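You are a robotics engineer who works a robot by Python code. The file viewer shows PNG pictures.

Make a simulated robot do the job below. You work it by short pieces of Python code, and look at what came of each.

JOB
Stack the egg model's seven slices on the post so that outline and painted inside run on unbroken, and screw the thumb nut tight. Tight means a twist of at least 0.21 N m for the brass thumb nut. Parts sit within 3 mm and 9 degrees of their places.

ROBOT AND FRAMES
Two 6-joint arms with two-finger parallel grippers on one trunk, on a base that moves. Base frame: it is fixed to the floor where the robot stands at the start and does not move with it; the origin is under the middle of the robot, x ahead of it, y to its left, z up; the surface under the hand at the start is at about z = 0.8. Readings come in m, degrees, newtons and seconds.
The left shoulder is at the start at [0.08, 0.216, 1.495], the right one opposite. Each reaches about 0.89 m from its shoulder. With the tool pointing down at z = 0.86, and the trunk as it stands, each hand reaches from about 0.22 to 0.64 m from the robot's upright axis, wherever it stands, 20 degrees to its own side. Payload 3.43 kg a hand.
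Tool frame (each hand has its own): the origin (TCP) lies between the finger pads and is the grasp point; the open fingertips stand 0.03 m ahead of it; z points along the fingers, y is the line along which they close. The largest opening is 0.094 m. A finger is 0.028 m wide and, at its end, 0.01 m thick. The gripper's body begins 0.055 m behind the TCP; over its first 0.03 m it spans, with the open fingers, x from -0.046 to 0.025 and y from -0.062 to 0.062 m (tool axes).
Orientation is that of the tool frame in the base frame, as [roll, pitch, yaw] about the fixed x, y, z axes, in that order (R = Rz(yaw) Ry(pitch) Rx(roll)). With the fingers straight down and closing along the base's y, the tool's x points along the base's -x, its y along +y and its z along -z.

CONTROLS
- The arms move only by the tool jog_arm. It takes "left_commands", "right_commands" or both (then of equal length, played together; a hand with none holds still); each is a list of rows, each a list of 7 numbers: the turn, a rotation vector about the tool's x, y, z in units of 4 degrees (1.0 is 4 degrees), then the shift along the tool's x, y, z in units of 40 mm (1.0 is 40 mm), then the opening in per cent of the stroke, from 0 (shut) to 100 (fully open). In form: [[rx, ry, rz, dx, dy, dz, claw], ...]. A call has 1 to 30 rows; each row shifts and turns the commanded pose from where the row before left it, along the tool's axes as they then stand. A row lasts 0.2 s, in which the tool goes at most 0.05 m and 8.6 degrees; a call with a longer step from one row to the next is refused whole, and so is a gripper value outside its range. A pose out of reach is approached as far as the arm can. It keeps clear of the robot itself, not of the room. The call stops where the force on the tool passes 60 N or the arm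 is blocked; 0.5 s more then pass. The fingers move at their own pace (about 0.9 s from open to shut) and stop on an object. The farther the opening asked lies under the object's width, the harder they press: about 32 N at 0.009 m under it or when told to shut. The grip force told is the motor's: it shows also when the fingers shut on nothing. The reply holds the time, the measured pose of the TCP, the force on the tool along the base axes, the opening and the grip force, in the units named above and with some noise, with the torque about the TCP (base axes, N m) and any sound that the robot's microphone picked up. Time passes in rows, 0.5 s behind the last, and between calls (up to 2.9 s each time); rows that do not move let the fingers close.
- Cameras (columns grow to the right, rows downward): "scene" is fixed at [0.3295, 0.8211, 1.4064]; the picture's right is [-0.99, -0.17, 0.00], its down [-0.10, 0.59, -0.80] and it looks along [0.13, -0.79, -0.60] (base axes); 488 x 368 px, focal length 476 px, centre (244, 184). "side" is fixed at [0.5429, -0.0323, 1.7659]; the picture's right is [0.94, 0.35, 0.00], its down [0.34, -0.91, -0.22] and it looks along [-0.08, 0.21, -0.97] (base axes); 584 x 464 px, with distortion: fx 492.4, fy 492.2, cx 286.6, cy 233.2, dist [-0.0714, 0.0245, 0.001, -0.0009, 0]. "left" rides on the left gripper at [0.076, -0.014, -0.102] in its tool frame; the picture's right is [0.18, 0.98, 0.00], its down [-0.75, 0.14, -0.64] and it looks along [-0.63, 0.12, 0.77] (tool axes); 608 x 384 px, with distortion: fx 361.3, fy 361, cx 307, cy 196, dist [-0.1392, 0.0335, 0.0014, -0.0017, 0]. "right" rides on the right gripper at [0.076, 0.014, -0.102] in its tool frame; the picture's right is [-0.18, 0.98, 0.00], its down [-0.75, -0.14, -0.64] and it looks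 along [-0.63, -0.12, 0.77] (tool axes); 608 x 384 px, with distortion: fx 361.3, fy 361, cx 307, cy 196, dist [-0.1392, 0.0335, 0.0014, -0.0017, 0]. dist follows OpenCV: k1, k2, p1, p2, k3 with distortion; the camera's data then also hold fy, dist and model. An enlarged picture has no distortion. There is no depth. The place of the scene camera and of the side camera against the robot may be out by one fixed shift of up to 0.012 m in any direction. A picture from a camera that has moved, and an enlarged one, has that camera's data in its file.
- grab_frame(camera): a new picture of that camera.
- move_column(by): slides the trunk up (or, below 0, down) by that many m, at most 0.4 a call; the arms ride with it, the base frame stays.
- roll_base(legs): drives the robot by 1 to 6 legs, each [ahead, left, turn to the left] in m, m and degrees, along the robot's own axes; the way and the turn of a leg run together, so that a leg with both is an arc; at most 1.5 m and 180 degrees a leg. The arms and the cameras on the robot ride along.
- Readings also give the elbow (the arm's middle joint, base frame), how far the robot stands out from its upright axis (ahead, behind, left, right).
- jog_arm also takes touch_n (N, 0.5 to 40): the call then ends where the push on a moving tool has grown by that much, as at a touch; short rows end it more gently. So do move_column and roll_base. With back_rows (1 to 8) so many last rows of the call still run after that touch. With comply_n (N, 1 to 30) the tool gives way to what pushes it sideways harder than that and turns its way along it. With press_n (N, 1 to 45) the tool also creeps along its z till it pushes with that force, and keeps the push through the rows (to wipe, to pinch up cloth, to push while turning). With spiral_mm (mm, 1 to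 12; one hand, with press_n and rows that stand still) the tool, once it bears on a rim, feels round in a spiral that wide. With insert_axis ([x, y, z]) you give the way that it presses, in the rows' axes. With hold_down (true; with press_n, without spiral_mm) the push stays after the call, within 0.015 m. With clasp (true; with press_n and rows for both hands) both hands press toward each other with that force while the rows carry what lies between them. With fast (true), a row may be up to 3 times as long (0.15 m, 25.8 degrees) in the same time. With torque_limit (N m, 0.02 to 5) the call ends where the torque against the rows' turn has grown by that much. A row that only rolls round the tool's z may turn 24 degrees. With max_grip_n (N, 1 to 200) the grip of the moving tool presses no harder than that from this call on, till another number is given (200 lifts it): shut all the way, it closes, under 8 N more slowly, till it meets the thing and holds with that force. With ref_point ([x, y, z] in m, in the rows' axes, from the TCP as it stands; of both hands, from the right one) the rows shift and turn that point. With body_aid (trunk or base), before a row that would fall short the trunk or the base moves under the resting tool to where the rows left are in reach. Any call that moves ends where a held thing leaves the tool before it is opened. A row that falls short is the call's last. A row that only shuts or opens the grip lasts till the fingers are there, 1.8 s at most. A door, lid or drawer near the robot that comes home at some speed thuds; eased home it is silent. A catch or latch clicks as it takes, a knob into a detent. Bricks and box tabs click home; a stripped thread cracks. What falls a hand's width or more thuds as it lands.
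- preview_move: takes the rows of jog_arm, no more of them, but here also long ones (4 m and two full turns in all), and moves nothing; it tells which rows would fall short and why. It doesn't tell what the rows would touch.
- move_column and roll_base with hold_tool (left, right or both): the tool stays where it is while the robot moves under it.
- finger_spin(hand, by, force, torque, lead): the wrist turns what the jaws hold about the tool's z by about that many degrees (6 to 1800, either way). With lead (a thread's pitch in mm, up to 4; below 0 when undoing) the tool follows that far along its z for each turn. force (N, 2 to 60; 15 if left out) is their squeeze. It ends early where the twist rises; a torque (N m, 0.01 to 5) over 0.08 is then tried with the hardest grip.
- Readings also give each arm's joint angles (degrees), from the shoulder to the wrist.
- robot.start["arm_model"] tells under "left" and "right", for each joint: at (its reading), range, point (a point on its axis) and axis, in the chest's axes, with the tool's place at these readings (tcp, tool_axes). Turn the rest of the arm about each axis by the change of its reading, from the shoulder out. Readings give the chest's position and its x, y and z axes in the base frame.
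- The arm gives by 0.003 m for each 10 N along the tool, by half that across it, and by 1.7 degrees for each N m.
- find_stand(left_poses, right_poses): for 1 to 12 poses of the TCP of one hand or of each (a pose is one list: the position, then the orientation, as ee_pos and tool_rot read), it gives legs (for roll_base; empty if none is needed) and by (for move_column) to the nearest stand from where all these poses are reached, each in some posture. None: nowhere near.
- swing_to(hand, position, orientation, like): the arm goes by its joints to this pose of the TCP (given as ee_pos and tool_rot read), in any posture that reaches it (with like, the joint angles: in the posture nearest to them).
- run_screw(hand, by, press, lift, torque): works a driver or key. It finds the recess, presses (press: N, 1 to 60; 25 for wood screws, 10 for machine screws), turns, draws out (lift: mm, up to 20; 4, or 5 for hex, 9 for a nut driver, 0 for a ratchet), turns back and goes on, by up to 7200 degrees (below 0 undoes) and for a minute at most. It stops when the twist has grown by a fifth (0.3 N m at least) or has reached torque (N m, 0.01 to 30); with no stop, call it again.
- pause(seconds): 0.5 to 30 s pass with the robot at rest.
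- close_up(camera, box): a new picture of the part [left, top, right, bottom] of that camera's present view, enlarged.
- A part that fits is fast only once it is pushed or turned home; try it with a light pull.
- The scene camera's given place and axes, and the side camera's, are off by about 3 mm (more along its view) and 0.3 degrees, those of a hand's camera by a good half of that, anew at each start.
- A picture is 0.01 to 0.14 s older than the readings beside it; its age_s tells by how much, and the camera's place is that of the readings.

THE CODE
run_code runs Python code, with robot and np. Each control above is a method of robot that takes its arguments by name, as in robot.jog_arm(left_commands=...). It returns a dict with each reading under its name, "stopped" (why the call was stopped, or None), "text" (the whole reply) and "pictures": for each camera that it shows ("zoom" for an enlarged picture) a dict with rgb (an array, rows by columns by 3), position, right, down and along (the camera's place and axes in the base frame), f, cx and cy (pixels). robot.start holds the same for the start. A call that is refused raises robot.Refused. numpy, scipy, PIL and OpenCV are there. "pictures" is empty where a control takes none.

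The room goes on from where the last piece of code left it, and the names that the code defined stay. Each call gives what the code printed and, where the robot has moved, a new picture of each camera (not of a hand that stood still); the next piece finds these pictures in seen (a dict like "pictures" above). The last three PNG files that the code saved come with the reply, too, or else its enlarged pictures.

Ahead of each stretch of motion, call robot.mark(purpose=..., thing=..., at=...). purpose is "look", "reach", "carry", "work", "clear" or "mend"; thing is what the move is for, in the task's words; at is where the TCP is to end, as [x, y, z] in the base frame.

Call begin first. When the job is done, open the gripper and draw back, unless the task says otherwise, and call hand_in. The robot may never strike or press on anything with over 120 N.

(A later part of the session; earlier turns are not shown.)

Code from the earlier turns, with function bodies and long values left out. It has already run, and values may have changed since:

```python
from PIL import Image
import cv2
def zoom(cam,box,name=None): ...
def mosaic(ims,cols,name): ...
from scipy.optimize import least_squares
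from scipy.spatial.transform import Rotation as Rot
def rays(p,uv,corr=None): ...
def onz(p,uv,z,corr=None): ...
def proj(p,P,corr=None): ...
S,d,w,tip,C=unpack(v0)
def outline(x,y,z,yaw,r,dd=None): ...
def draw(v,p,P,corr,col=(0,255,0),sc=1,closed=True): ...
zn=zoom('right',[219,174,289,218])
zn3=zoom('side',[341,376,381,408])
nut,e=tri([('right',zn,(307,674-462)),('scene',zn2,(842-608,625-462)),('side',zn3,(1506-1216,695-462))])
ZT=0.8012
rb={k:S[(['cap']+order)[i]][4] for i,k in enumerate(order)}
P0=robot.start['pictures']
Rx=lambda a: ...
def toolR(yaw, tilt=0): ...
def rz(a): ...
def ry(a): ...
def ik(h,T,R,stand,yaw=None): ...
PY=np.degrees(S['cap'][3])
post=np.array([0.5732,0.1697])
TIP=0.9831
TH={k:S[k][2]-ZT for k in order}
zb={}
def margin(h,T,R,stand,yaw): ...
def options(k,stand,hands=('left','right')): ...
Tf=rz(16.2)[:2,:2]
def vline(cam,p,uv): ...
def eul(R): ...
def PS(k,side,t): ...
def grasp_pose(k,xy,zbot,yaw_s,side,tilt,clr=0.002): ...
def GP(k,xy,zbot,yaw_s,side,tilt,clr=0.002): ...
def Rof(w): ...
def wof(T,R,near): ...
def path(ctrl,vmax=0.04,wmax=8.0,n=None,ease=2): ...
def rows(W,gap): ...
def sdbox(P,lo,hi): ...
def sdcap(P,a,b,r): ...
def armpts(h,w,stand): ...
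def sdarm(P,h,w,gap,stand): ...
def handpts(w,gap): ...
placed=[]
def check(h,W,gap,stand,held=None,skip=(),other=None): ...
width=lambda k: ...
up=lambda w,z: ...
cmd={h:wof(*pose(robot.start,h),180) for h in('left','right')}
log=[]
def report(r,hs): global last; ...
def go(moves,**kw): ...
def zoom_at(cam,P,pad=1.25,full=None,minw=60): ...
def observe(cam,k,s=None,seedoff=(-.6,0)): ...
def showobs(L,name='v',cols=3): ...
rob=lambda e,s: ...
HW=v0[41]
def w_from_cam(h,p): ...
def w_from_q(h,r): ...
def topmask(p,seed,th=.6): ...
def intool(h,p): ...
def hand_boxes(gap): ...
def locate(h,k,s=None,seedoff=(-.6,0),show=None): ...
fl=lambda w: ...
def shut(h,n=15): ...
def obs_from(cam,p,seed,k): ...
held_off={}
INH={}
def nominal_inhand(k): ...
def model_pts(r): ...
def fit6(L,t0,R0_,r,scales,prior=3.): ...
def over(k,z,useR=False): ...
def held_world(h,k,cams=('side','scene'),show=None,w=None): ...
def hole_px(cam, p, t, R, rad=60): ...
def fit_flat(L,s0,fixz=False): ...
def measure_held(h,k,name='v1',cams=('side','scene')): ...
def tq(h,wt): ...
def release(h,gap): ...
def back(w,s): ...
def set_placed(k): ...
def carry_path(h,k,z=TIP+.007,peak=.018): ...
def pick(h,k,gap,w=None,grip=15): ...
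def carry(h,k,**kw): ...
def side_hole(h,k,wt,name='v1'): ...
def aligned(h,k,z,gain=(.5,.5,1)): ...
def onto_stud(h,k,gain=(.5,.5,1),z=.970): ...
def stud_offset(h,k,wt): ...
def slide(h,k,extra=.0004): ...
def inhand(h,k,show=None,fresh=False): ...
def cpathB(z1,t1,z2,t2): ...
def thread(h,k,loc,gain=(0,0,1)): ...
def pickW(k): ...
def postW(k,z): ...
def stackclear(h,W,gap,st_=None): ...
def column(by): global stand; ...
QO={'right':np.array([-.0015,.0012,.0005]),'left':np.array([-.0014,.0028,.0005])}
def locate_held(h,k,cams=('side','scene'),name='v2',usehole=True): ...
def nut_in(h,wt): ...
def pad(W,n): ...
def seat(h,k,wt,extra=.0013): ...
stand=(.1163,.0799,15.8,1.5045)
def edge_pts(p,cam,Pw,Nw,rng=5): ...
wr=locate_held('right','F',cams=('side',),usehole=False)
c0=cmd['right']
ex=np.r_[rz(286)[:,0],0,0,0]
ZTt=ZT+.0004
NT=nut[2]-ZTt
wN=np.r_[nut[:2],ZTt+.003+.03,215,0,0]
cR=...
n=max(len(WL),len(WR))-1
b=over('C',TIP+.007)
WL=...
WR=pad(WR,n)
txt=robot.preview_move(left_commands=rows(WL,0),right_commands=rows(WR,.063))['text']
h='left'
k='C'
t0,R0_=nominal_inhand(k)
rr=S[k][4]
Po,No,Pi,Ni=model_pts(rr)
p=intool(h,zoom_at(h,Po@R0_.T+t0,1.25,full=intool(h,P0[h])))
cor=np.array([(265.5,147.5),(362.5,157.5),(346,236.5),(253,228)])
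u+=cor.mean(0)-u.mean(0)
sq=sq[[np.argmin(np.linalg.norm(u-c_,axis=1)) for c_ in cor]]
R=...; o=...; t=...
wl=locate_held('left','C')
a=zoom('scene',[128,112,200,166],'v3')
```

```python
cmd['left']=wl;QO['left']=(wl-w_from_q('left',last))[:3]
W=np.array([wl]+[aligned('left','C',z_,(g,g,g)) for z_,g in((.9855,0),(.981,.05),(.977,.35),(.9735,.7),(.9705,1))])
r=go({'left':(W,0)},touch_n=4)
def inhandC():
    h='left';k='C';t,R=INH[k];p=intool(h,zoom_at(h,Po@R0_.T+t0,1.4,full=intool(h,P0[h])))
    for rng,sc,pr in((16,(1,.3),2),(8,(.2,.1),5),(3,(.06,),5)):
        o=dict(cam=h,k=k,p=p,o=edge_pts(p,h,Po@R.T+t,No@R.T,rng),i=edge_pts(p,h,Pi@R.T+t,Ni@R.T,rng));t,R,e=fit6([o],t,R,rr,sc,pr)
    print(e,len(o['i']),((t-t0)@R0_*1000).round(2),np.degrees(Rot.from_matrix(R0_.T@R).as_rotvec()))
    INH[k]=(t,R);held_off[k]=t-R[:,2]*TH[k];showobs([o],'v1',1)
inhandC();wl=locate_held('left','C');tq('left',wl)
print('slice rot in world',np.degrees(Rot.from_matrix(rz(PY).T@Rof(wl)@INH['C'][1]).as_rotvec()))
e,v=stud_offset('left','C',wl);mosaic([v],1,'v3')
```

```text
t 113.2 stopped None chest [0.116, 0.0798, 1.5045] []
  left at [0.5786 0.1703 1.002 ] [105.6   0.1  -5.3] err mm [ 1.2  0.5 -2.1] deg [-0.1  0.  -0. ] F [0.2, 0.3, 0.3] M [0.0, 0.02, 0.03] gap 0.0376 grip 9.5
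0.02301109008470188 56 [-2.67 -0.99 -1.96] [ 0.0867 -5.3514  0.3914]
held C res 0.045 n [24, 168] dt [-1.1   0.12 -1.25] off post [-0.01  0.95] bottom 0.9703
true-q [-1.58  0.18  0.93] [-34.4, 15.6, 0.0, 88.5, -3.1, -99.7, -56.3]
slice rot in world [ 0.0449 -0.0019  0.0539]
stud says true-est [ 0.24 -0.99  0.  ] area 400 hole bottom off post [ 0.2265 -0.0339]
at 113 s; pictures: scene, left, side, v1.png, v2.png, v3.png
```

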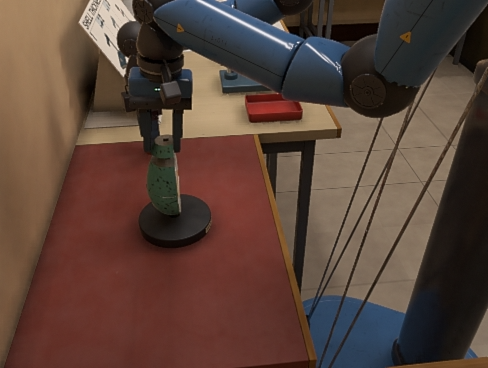

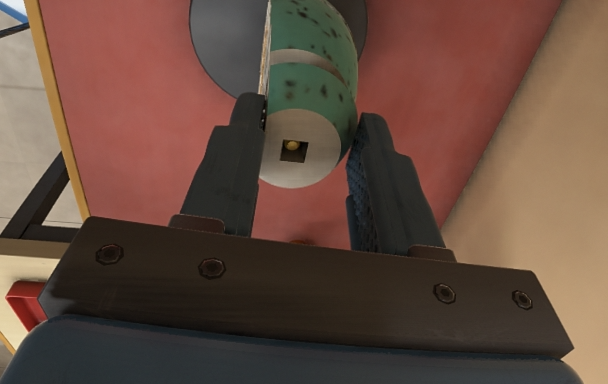

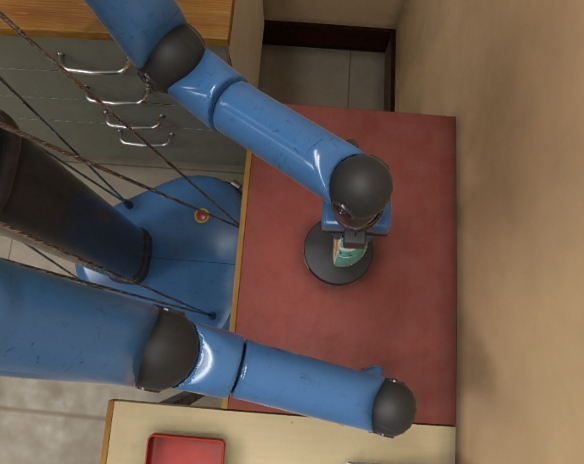

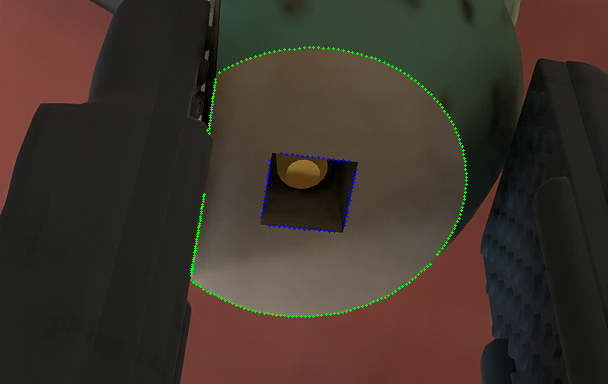

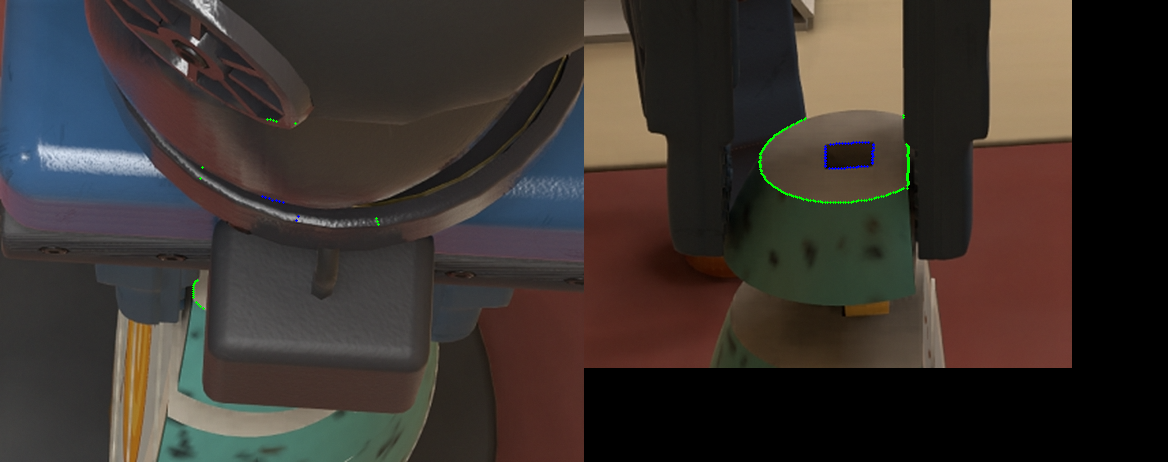

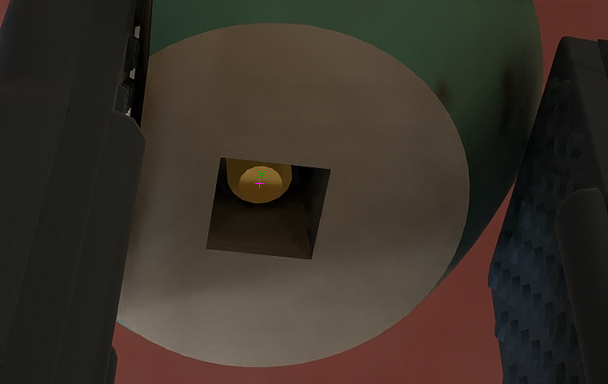

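```python
wl[:3]+=[0,-.0002,0]
print(seat('left','C',wl,.001))
wl=locate_held('left','C',usehole=False)
a=zoom('scene',[120,120,210,188],'v1')
```

```text
t 114.7 stopped None chest [0.1161, 0.0797, 1.5046] []
  left at [0.5781 0.1683 0.9824] [105.7  -0.   -5.4] err mm [ 0.7 -1.6 -1.8] deg [-0.  -0.1 -0.1] F [-0.8, 0.0, 0.1] M [0.0, 0.02, 0.0] gap 0.0376 grip 9.6
slice bottom [0.5724 0.1686 0.9513] 0.9515526719353428
True
held C res 0.044 n [26, 194] dt [ 1.38 -0.48 -0.21] off post [ 0.54 -1.58] bottom 0.9511
at 115 s; pictures: scene, left, side, v2.png, v1.png
```

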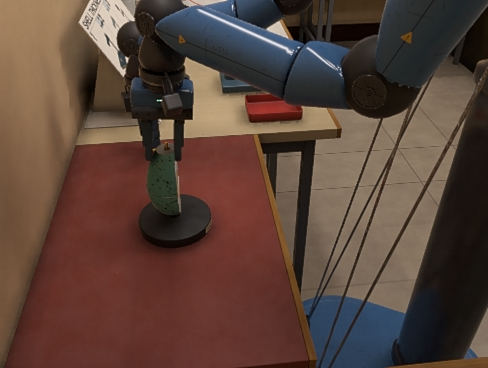

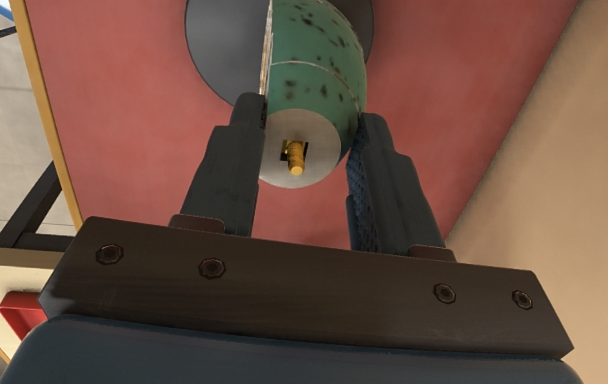

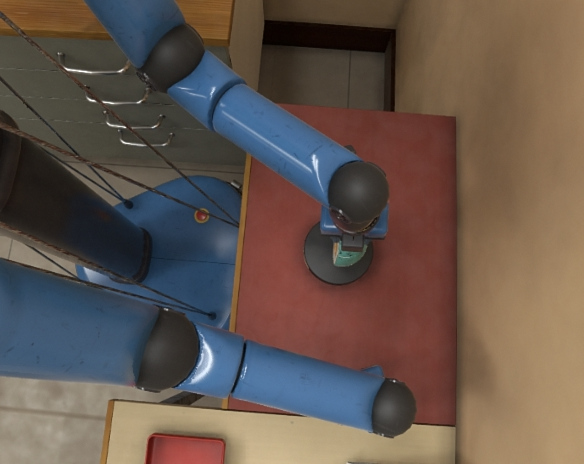

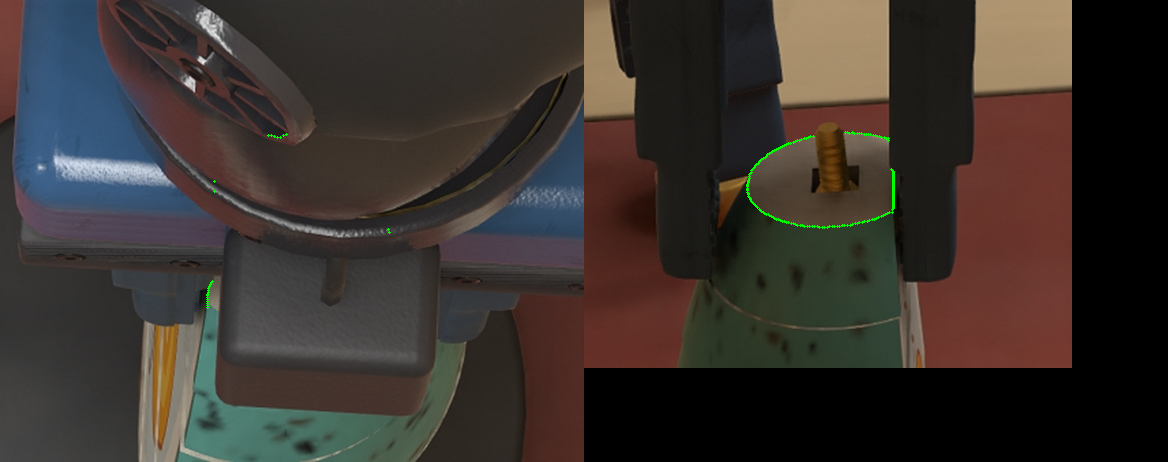

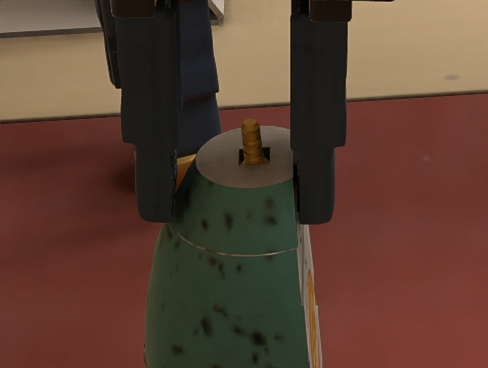

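```python
c0=cmd['left'];ex=np.r_[rz(106)[:,0],0,0,0]
parkL=np.r_[.415,.26,1.03,150,-28,0]
WL=path([c0,up(c0,.025)+ex*.008,up(c0,.036)+ex*.055,np.r_[.48,.265,1.025,130,-14,0],parkL],vmax=.035)
placed.append('C');
def check2(h,W,gap,other):
    oh='left' if h=='right' else 'right'
    print(h,len(W)-1,'joint',min(margin(h,w[:3],Rof(w),stand,w[3]) for w in W),'other',min(sdarm(handpts(w,gap),oh,other,.06,stand).min() for w in W),'wall',min(.84-(handpts(w,gap)[:,:2]@Tf)[:,0].max() for w in W))
check2('left',WL,.058,cmd['right']);stackclear('left',WL,.058);placed.pop()
check2('right',[np.r_[post,1.017,y_,0,0] for y_ in range(60,381,10)],.04,parkL)
txt=robot.preview_move(left_commands=rows(WL,.058))['text'];print(txt)
if 'short' not in txt:
    robot.mark(purpose='clear',thing='egg slice 7',at=fl(parkL))
    release('left',.058);set_placed('C')
    r=go({'left':(WL,.058)})
    pe=zoom_at('left',np.vstack([outline(*post,z_,0,.045,.045) for z_ in(.835,.99)]),1.05);mosaic([cv2.resize(pe['rgb'],None,fx=2,fy=2,interpolation=cv2.INTER_CUBIC)],1,'v1')
    pn=zoom_at('right',outline(*nut,0,.016,.016),1.5);v=pn['rgb'].copy();draw(v,pn,outline(*nut,0,.0033,.0033),C['right']);mosaic([v],1,'v2')
```

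```text
left 11 joint 10.318590997115692 other 0.14301846966169646 wall 0.18134415880599952
 stack [9, 11, 14, 31, 51, 70, 86, 103, 119, 131, 139, 143]
right 32 joint 6.663803712380485 other 0.05433557930726798 wall 0.1287384619106361
every row is in reach
t 115.7 stopped None chest [0.1162, 0.0797, 1.5045] []
  left at [0.5782 0.168  0.982 ] [105.8   0.6  -5.3] err mm [ 0.8 -1.9 -2.2] deg [0.1 0.5 0. ] F [-0.9, 0.5, -0.2] M [0.01, -0.01, -0.04] gap 0.0577 grip 0.0
t 118.4 stopped None chest [0.1159, 0.0798, 1.5045] []
  left at [0.4163 0.2612 1.0285] [150.  -27.9  -0.3] err mm [ 1.3  1.2 -1.5] deg [ 0.   0.1 -0.3] F [-0.5, 0.6, -0.6] M [-0.01, 0.03, 0.01] gap 0.0577 grip 0.1
at 118 s; pictures: scene, left, side, v1.png, v2.png
```

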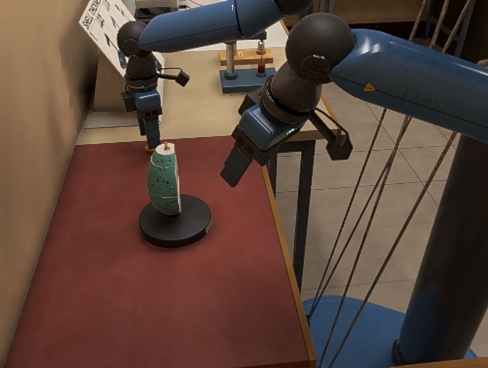

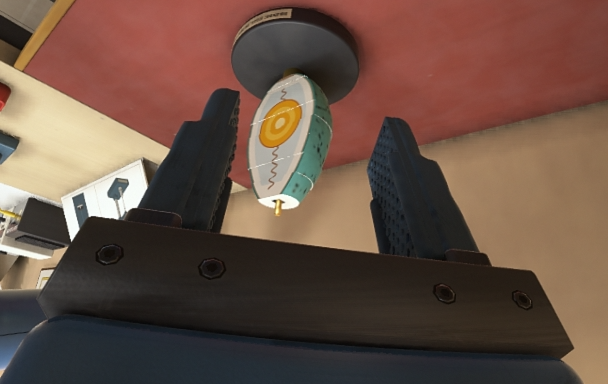

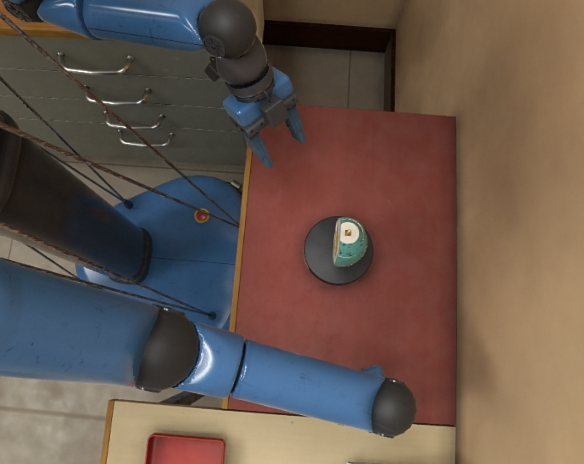

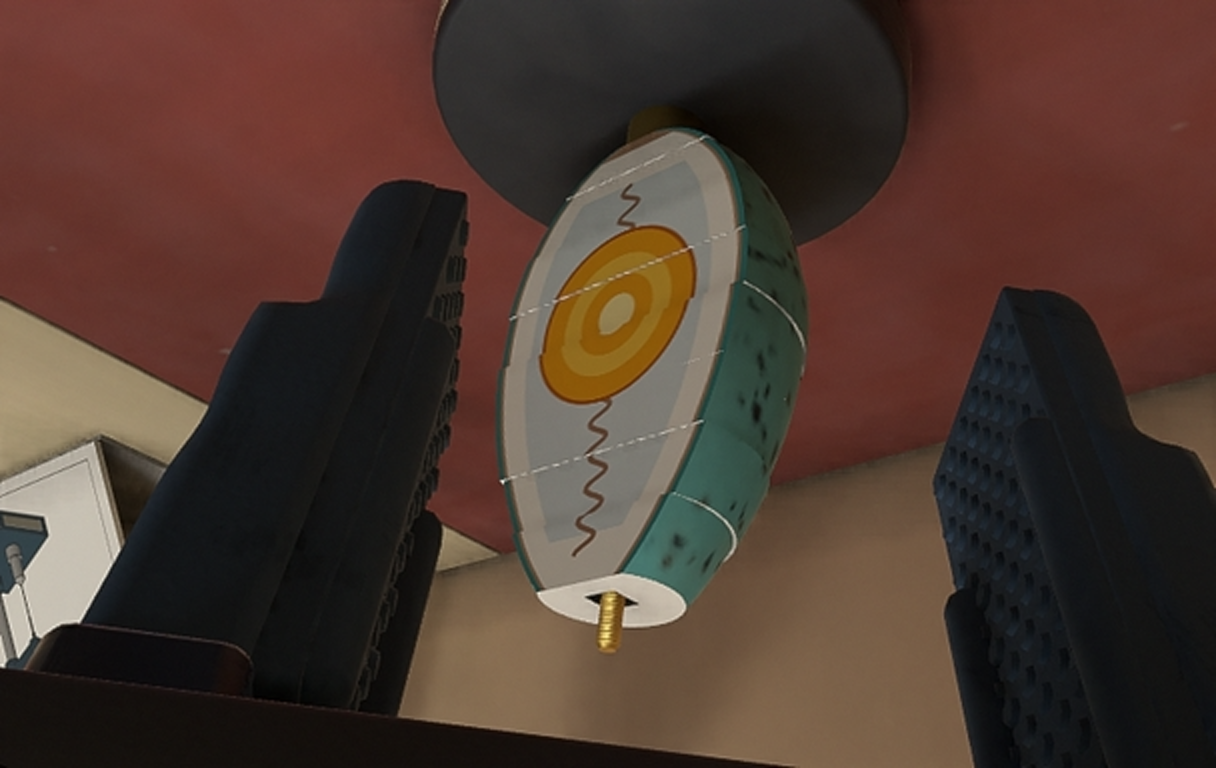

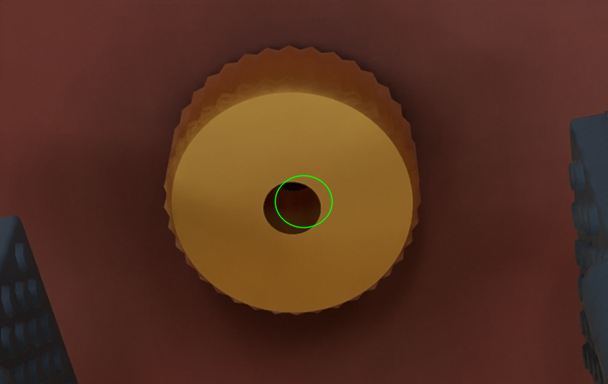

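```python
aa=np.linspace(0,2*np.pi,120,endpoint=False);UN=np.c_[np.cos(aa),np.sin(aa),0*aa]
def fit_nut(views,c0,Rn=np.eye(3),rads=None,rngs=((16,1),(8,.3),(4,.1),(3,.05))):
    c=np.array(c0,float);free=rads is None;rads=np.array([.0141,.0033]) if free else np.array(rads)
    for rng,sc in rngs:
        L=[dict(cam=cam,p=p,o=edge_pts(p,cam,c+UN@Rn.T*rads[0],UN@Rn.T,rng),i=edge_pts(p,cam,c+UN[::2]@Rn.T*rads[1],-UN[::2]@Rn.T,rng)) for cam,p in views]
        def f(v):
            cc=np.r_[v[:2],c0[2]] if free else v[:3];rs=v[3:] if free else rads;E=[]
            for o in L:
                for key,r_ in zip('oi',rs):
                    if len(o[key])==0: continue
                    oo,dd=rays(o['p'],o[key],C[o['cam']]);oo=(oo-cc)@Rn;dd=dd@Rn;P=oo+dd*(-oo[2]/dd[:,2])[:,None];E.append(np.linalg.norm(P[:,:2],axis=1)-r_)
            return np.r_[rob(np.concatenate(E)*1000,sc),(v[:3]-c0)*1000*sc*.2,(v[3:]-rads)*(0 if free else 1000)]
        so=least_squares(f,np.r_[c,rads],x_scale=.001);c=so.x[:3];rads=so.x[3:] if free else rads
    return c,rads,np.median(abs(so.fun)),L
c,NR,e,L=fit_nut([('side',zn3),('right',zn)][:1],nut,rngs=((5,.3),(3,.05)));print(c,NR,e)
def nut_tool(guess,name='v2'):
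    p=intool('right',zoom_at('right',guess+UN*.016,1.5,full=intool('right',P0['right'])))
    c,_,e,L=fit_nut([('right',p)],guess,rads=NR);showobs(L,name,1);print('nut top in tool',(c*1000).round(2),'res',e.round(3));return c
wq=w_from_cam('right',pn);g=onz(pn,(292,208),nut[2],C['right'])[0]
ct=nut_tool(Rof(wq).T@(g-wq[:3]));wr=wq.copy();wr[:3]=nut-Rof(wq)@ct;print((wr-cmd['right']));tq('right',wr)
cmd['right']=wr
robot.mark(purpose='reach',thing='brass thumb nut',at=fl(wN))
r=go({'right':(path([wr,wN],vmax=.02),.050)},touch_n=6)
ct=nut_tool(Rof(wN).T@(nut-wN[:3]))
```

```text
[ 0.7004 -0.0674  0.8131] [0.014  0.0033] 0.000999032508835637
nut top in tool [ 0.25 -2.63 48.25] res 0.018
[-0.0014  0.0024  0.0017 -0.0758  0.01    0.1813]
true-q [-1.88  2.26 -0.23] [10.7, 18.4, 0.0, 58.9, -0.3, -77.3, -29.8]
t 119.9 stopped None chest [0.1162, 0.0797, 1.5045] []
  right at [ 0.7039 -0.0688  0.835 ] [214.9   0.1   0.2] err mm [ 3.6 -1.4  0.4] deg [-0.1  0.1  0.2] F [0.5, 0.3, 0.3] M [-0.02, 0.01, -0.02] gap 0.0514 grip 0.0
nut top in tool [ 0.7  -0.21 21.59] res 0.018
at 120 s; pictures: scene, right, side, v2.png
```

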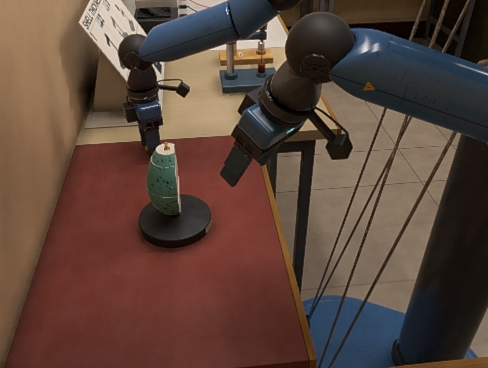

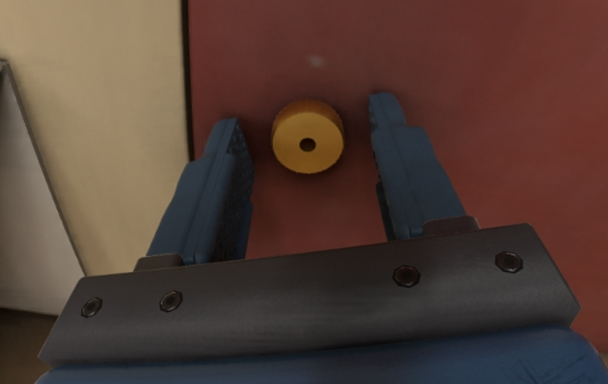

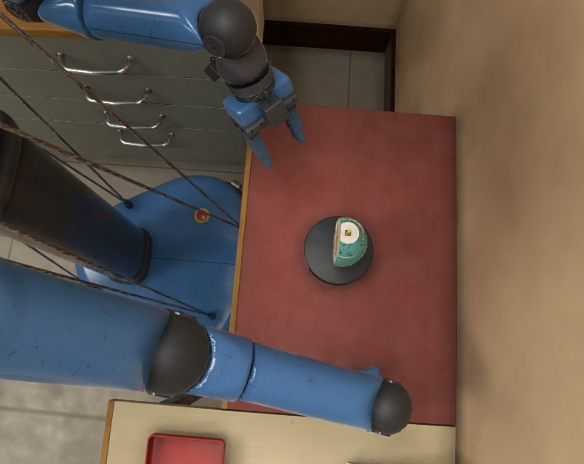

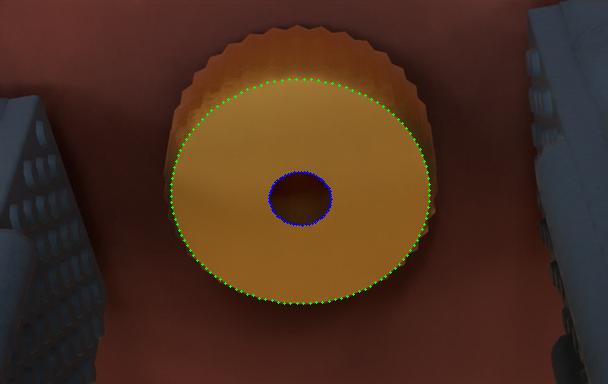

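```python
c0=wN.copy();c0[:3]=nut-Rof(wN)@ct;cmd['right']=c0
c1=c0.copy();c1[:3]+=Rof(c0)@[.0007,0,0]
r=go({'right':(np.array([c0,c1,c1]),[.045,0])},max_grip_n=15)
ct=nut_tool(ct*[.5,0,1]);held_off['nut']=ct+[0,0,NT]
def nutW(zbot,yaw):
    w=np.r_[0,0,0,yaw,0,0.];w[:3]=np.r_[post,zbot]-Rof(w)@held_off['nut'];return w
a=cmd['right'];b=nutW(TIP+.004,290)
W=path([a,up(a,.08),a+(b-a)*[.15,.15,1,.55,0,0]+[0,0,.008,0,0,0],a+(b-a)*[.8,.8,1,.97,0,0]+[0,0,.016,0,0,0],up(b,.013)+[0,0,0,1,0,0],b],vmax=.035,ease=3)
check2('right',W,.031,cmd['left']);stackclear('right',W,.031)
print([(round(np.linalg.norm(w[:2]-post)*1000),round(((w[:3]+Rof(w)@held_off['nut'])[2]-TIP)*1000)) for w in W])
txt=robot.preview_move(right_commands=rows(W,0))['text'];print(txt)
if 'short' not in txt and abs(r['right_finger_gap']-.03)<.003:
    robot.mark(purpose='carry',thing='brass thumb nut',at=fl(b))
    r=go({'right':(W,0)});ct=nut_tool(ct);held_off['nut']=ct+[0,0,NT]
    def nut_views(w,name='v1',cams=('side','scene','left')):
        c=w[:3]+Rof(w)@ct;vis=[];ps=[]
        for cam in cams:
            p=zoom_at(cam,np.vstack([c+UN*.018,np.r_[post,.968]+UN*.018]),1.15,minw=48);ps.append(p)
            v=np.clip((p['rgb']/255.)**.7*255,0,255).astype(np.uint8);draw(v,p,c+UN*NR[0],C[cam]);draw(v,p,c+UN*NR[1],C[cam]);draw(v,p,outline(*S['C']),C[cam],(255,0,255));vis.append(v)
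        mosaic(vis,3,name);return ps
    wq=w_from_q('right',last);wq[:3]+=QO['right'];print(wq-cmd['right']);ps=nut_views(wq)
```

```text
t 121.9 stopped None chest [0.1159, 0.0798, 1.5045] []
  right at [ 0.7024 -0.0699  0.8327] [214.9   0.2   0.2] err mm [ 2.2 -2.7 -2. ] deg [-0.1  0.2  0.2] F [-0.4, -1.1, 0.5] M [-0.02, 0.04, 0.02] gap 0.0288 grip 15.1
nut top in tool [-0.1  -0.21 21.67] res 0.021
right 17 joint 3.22949861314126 other 0.09551586913647726 wall 0.1173133816631371
 stack [162, 162, 162, 161, 160, 156, 152, 148, 143, 133, 113, 90, 65, 43, 34, 31, 26, 20]
[(269, -182), (269, -173), (268, -157), (266, -133), (260, -101), (250, -70), (238, -47), (224, -29), (207, -13), (185, -1), (157, 9), (125, 15), (93, 17), (60, 18), (34, 18), (14, 15), (3, 10), (0, 4)]
every row is in reach
t 125.6 stopped None chest [0.116, 0.0798, 1.5045] []
  right at [0.5747 0.166  1.0185] [289.9  -0.   -0.3] err mm [ 1.7 -3.5 -1.7] deg [-0.1 -0.  -0.3] F [0.5, -0.3, -1.0] M [-0.02, 0.0, -0.01] gap 0.0289 grip 15.6
nut top in tool [-0.18 -0.22 21.83] res 0.002
[ 0.0005 -0.0021  0.      0.0476 -0.178  -0.0689]
at 126 s; pictures: scene, right, side, v2.png, v1.png
```

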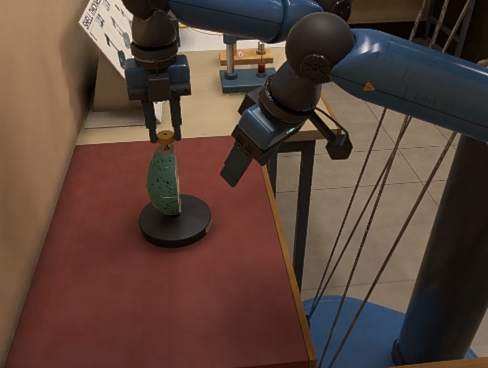

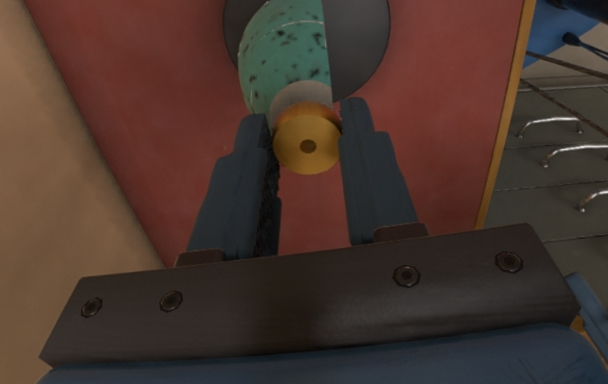

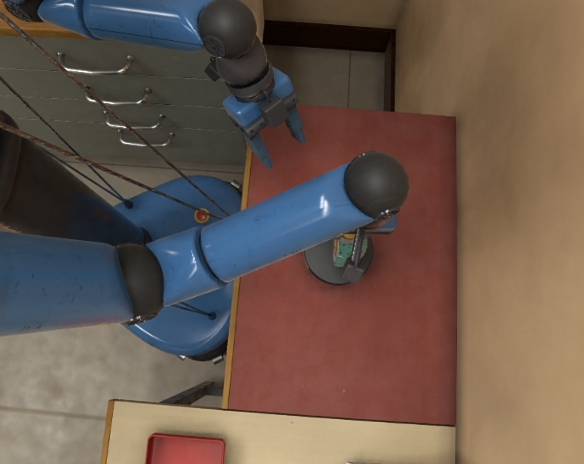

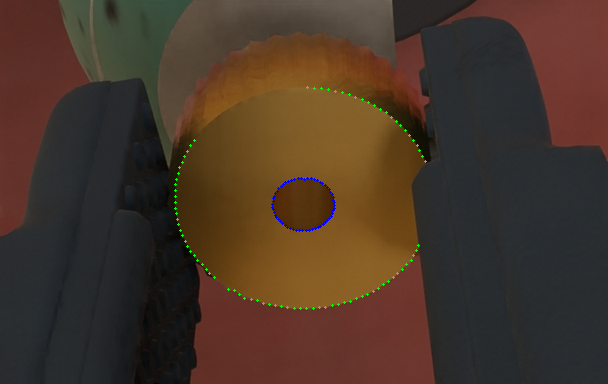

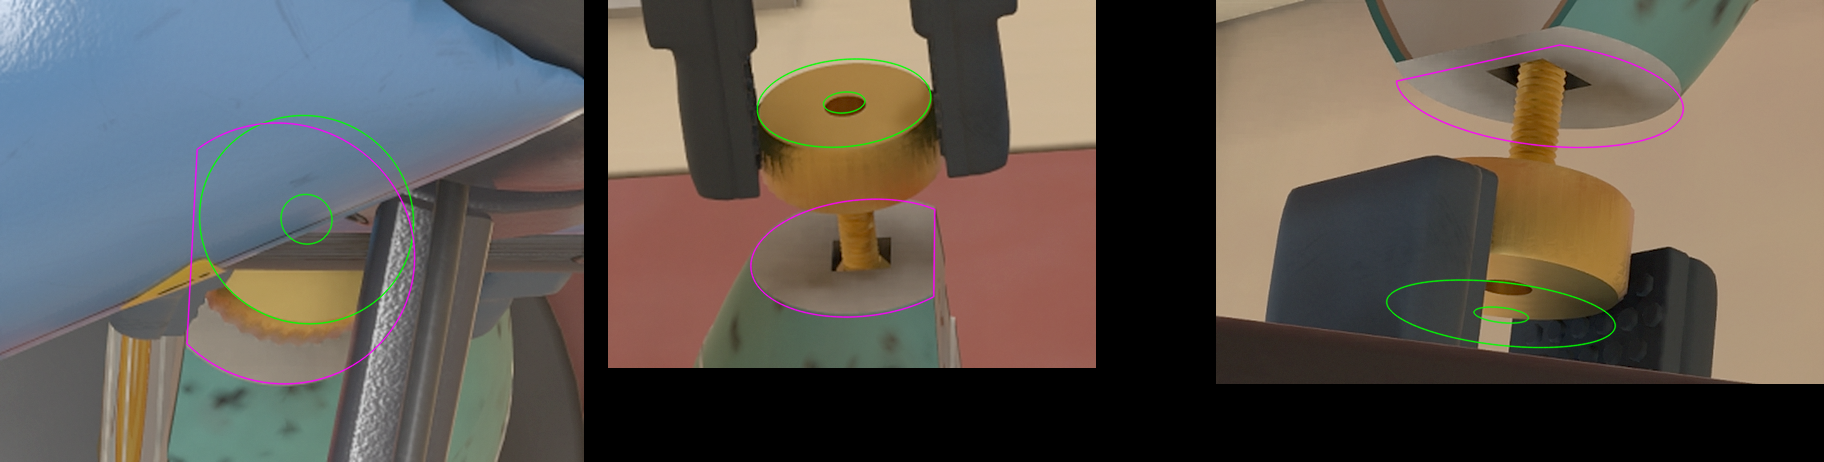

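```python
def nut_world(name='v2'):
    w=w_from_q('right',last);w[:3]+=QO['right'];c0_=w[:3]+Rof(w)@ct
    ps=[zoom_at(cam,np.vstack([c0_+UN*.018,np.r_[post,.968]+UN*.018]),1.15,minw=48) for cam in('side','scene')]
    c,_,e,L=fit_nut(list(zip(('side','scene'),ps)),c0_,rads=NR,rngs=((8,.5),(4,.1),(3,.05)));showobs(L,name,2)
    print('nut top off post',((c[:2]-post)*1000).round(2),'bottom over tip',round((c[2]-NT-TIP)*1000,2),'res',e.round(3),[len(o['o']) for o in L]);w[:3]+=c-c0_;return w,c
wr,c=nut_world()
pl=ps[2];print(proj(pl,[c,np.r_[post,c[2]],np.r_[post,.972],np.r_[post,.982]],C['left']))
Image.fromarray(cv2.resize(pl['rgb'],None,fx=2,fy=2,interpolation=cv2.INTER_CUBIC)).save('v1.png')
print(proj(ps[1],[np.r_[post,.972],np.r_[post,.978]],C['scene']))
```

```text
nut top off post [ 0.3  -1.69] bottom over tip 3.37 res 0.037 [36, 56]
[[286.9849 310.6874]
 [298.4349 309.6017]
 [322.307  111.3711]
 [313.2889 186.2562]]
[[252.0729 246.843 ]
 [248.3663 216.0233]]
at 126 s; pictures: v2.png, v1.png
```

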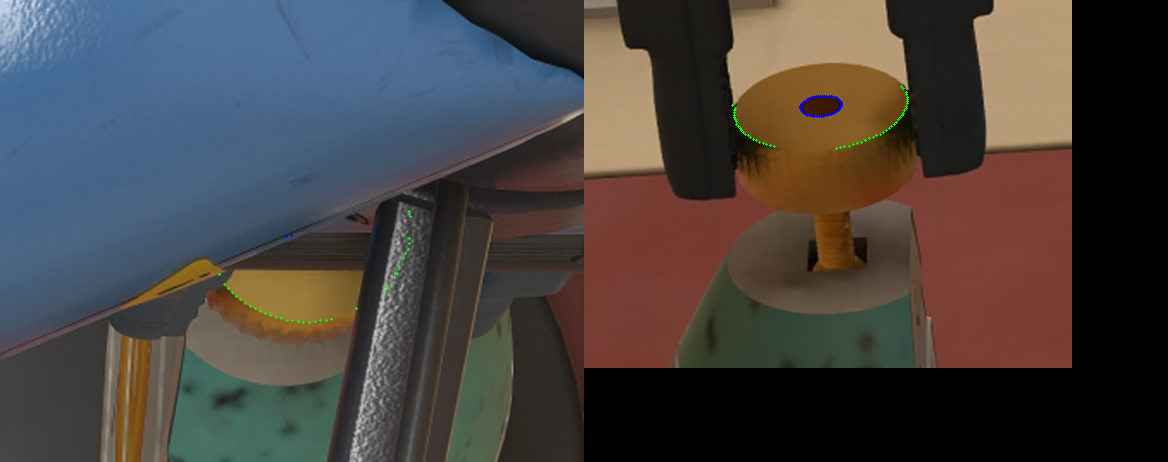

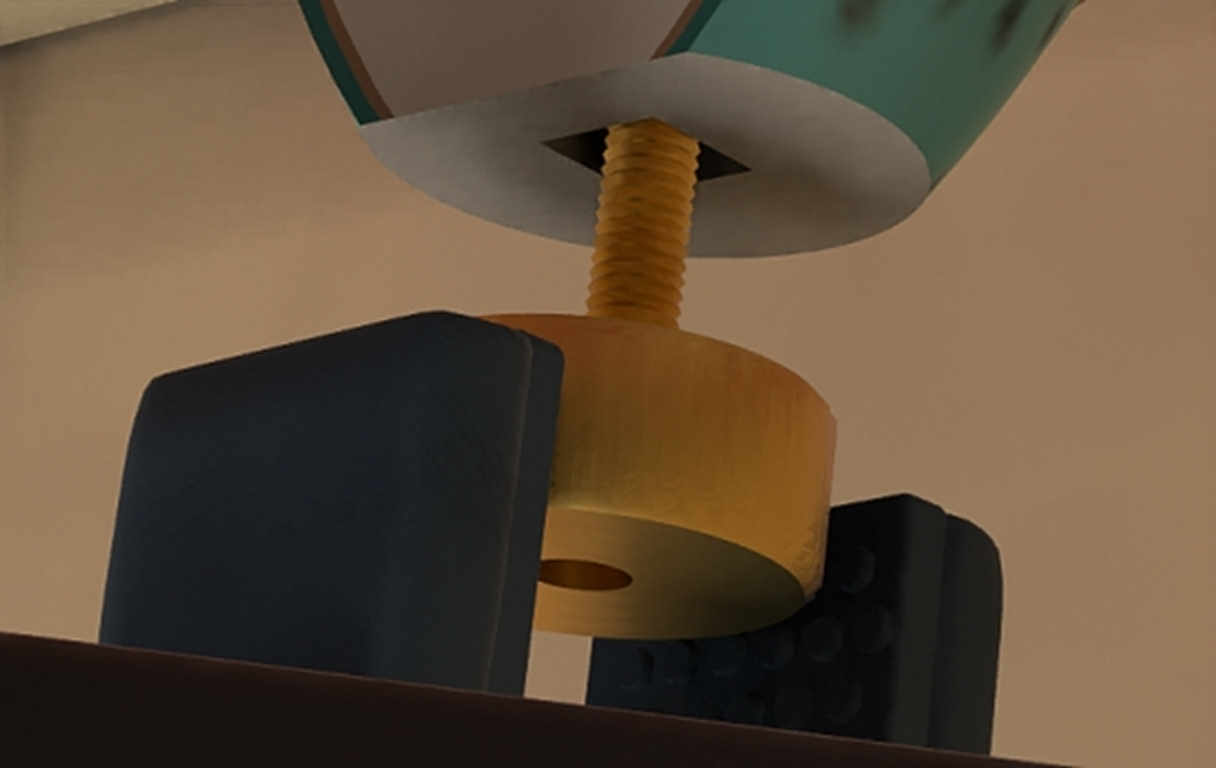

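```python
QO['right']=(wr-w_from_q('right',last))[:3];cmd['right']=wr
W=np.array([wr]+[nutW(TIP+z_,wr[3]) for z_ in(.0025,.0012,0,-.001,-.002,-.003)])
r=go({'right':(W,0)},touch_n=3)
ct=nut_tool(ct,'v3');held_off['nut']=ct+[0,0,NT];wr,c=nut_world();tq('right',wr);ps=nut_views(wr,cams=('scene','left'))
```

```text
t 127.3 stopped stopped in row 6 (right hand): the force on the tool changed by as much as was asked; the commanded pose now lies on the row's line, as far along as the tool got chest [0.1161, 0.0799, 1.5045] []
  right at [0.5762 0.1687 1.015 ] [290.    0.4  -0.3] err mm [ 3.1 -0.8  1.6] deg [-0.   0.4 -0.3] F [-0.2, 0.1, -0.3] M [0.0, 0.02, 0.0] gap 0.0289 grip 15.5
nut top in tool [-0.17 -0.23 21.8 ] res 0.002
nut top off post [0.71 0.7 ] bottom over tip -0.14 res 0.038 [38, 62]
true-q [-1.67  1.24 -0.44] [-24.7, 12.2, 0.0, 95.9, -0.3, -108.4, -69.6]
at 127 s; pictures: scene, right, side, v3.png, v2.png, v1.png
```

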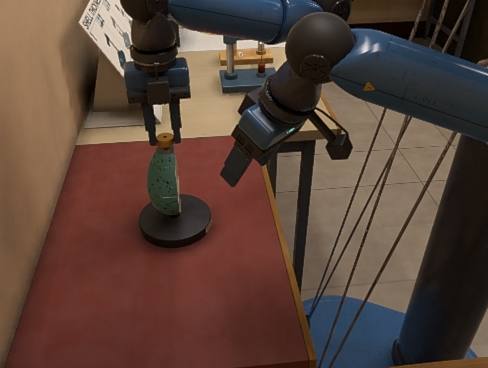

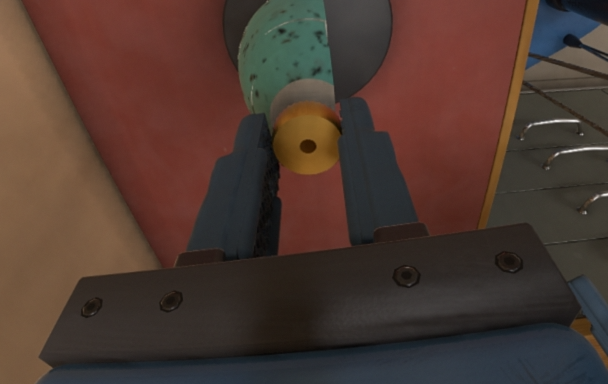

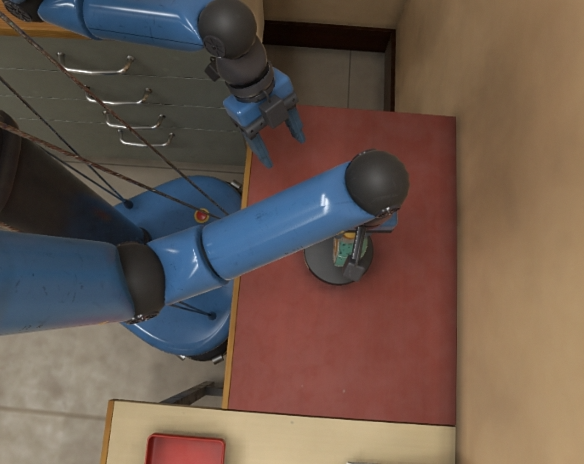

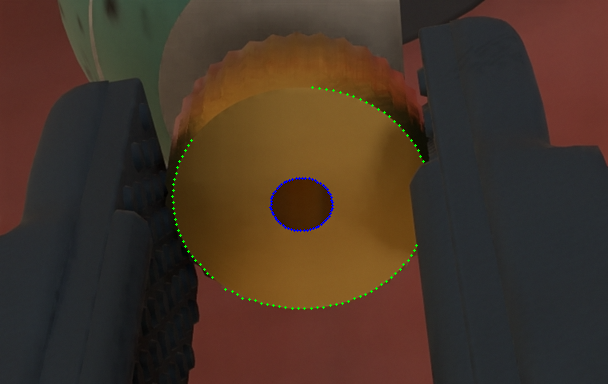

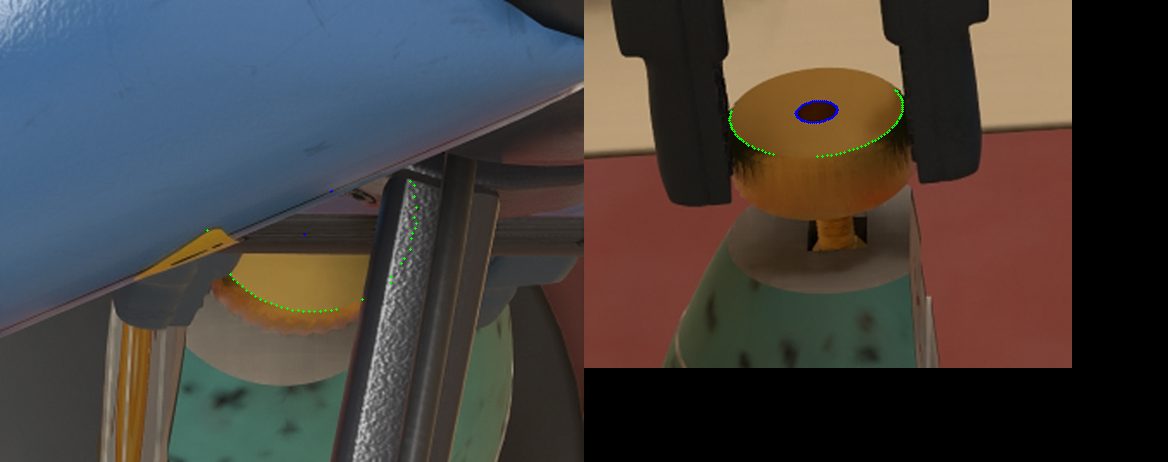

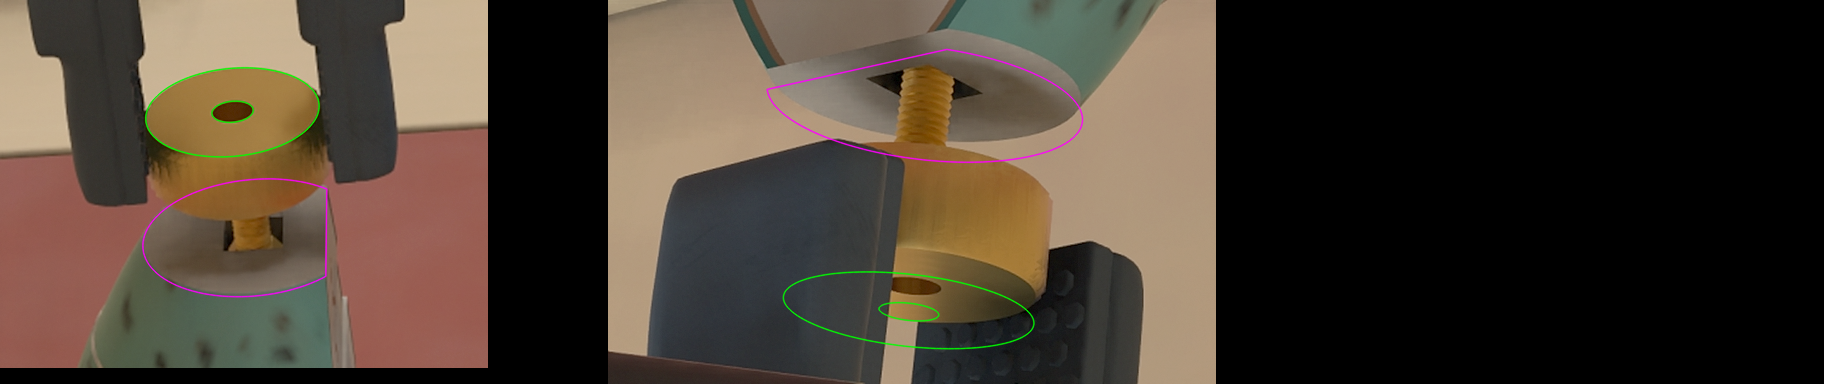

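```python
QO['right']=(wr-w_from_q('right',last))[:3];cmd['right']=wr
b=wr.copy();b[:2]-=(c[:2]-post)*1.15
robot.mark(purpose='work',thing='brass thumb nut',at=fl(nutW(zb['nut'],290)))
r=go({'right':(np.array([wr,b]),0)})
wr,c=nut_world();cmd['right']=wr
def roll(deg,step=18,gap=0,**kw):
    n=int(np.ceil(abs(deg)/step))+1;pf=np.minimum(1,np.minimum(np.arange(1,n+1),np.arange(n,0,-1))/2);a_=np.r_[0,np.cumsum(pf)]/pf.sum()*deg
    rows_=[[0,0,float(x)/4,0,0,0,float(gap/.094*100)] for x in np.diff(a_)]
    r=robot.jog_arm(right_commands=rows_,**kw);log.append(r['text']);cmd['right'][3]-=deg;report(r,['right']);return r
if np.linalg.norm(c[:2]-post)<.0007:
    r=roll(184,14,press_n=4);print(r['text'][-400:])
    ct=nut_tool(ct,'v3');wr,c=nut_world();tq('right',wr);ps=nut_views(wr,cams=('scene','left'))
```

```text
t 127.8 stopped None chest [0.116, 0.0804, 1.5038] []
  right at [0.5745 0.1683 1.0139] [289.9   0.2  -0.2] err mm [ 1.5 -1.2 -2.3] deg [-0.1 -0.2 -0. ] F [0.0, 0.3, -0.6] M [0.01, -0.02, -0.02] gap 0.0289 grip 15.3
nut top off post [-0.29 -0.32] bottom over tip -0.92 res 0.037 [37, 60]
t 131.2 stopped None chest [0.116, 0.0809, 1.5038] []
  right at [0.5751 0.1698 1.0066] [105.7  -0.    0.3] err mm [ 2.3  0.6 -8.9] deg [-0.2 -0.3  0.4] F [1.1, 3.9, 2.3] M [0.1, -0.01, 0.02] gap 0.0288 grip 14.6
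11.6, 0.0, 95.0, 0.1, -106.7, 114.7]
right_elbow: [0.3343, -0.0349, 1.157]
right joints allow a turn about the tool's z of: [50.0, -280.0]
trunk travel left (down, up): [-0.836, 0.004]
robot x, y, heading: [0.1164, 0.0785, 15.8]
stands out: [0.517, 0.386, 0.382, 0.372]
chest position: [0.116, 0.0809, 1.5038]
chest axes: [[0.9623, 0.2721, -0.0003], [-0.2721, 0.9623, -0.0004], [0.0002, 0.0005, 1.0]]
nut top in tool [-0.36 -0.23 22.  ] res 0.002
nut top off post [ 0.17 -0.17] bottom over tip -9.14 res 0.035 [9, 75]
true-q [-0.3   0.37  0.89] [-24.6, 11.6, 0.0, 95.0, 0.1, -106.7, 114.7]
at 131 s; pictures: scene, right, side, v3.png, v2.png, v1.png
```

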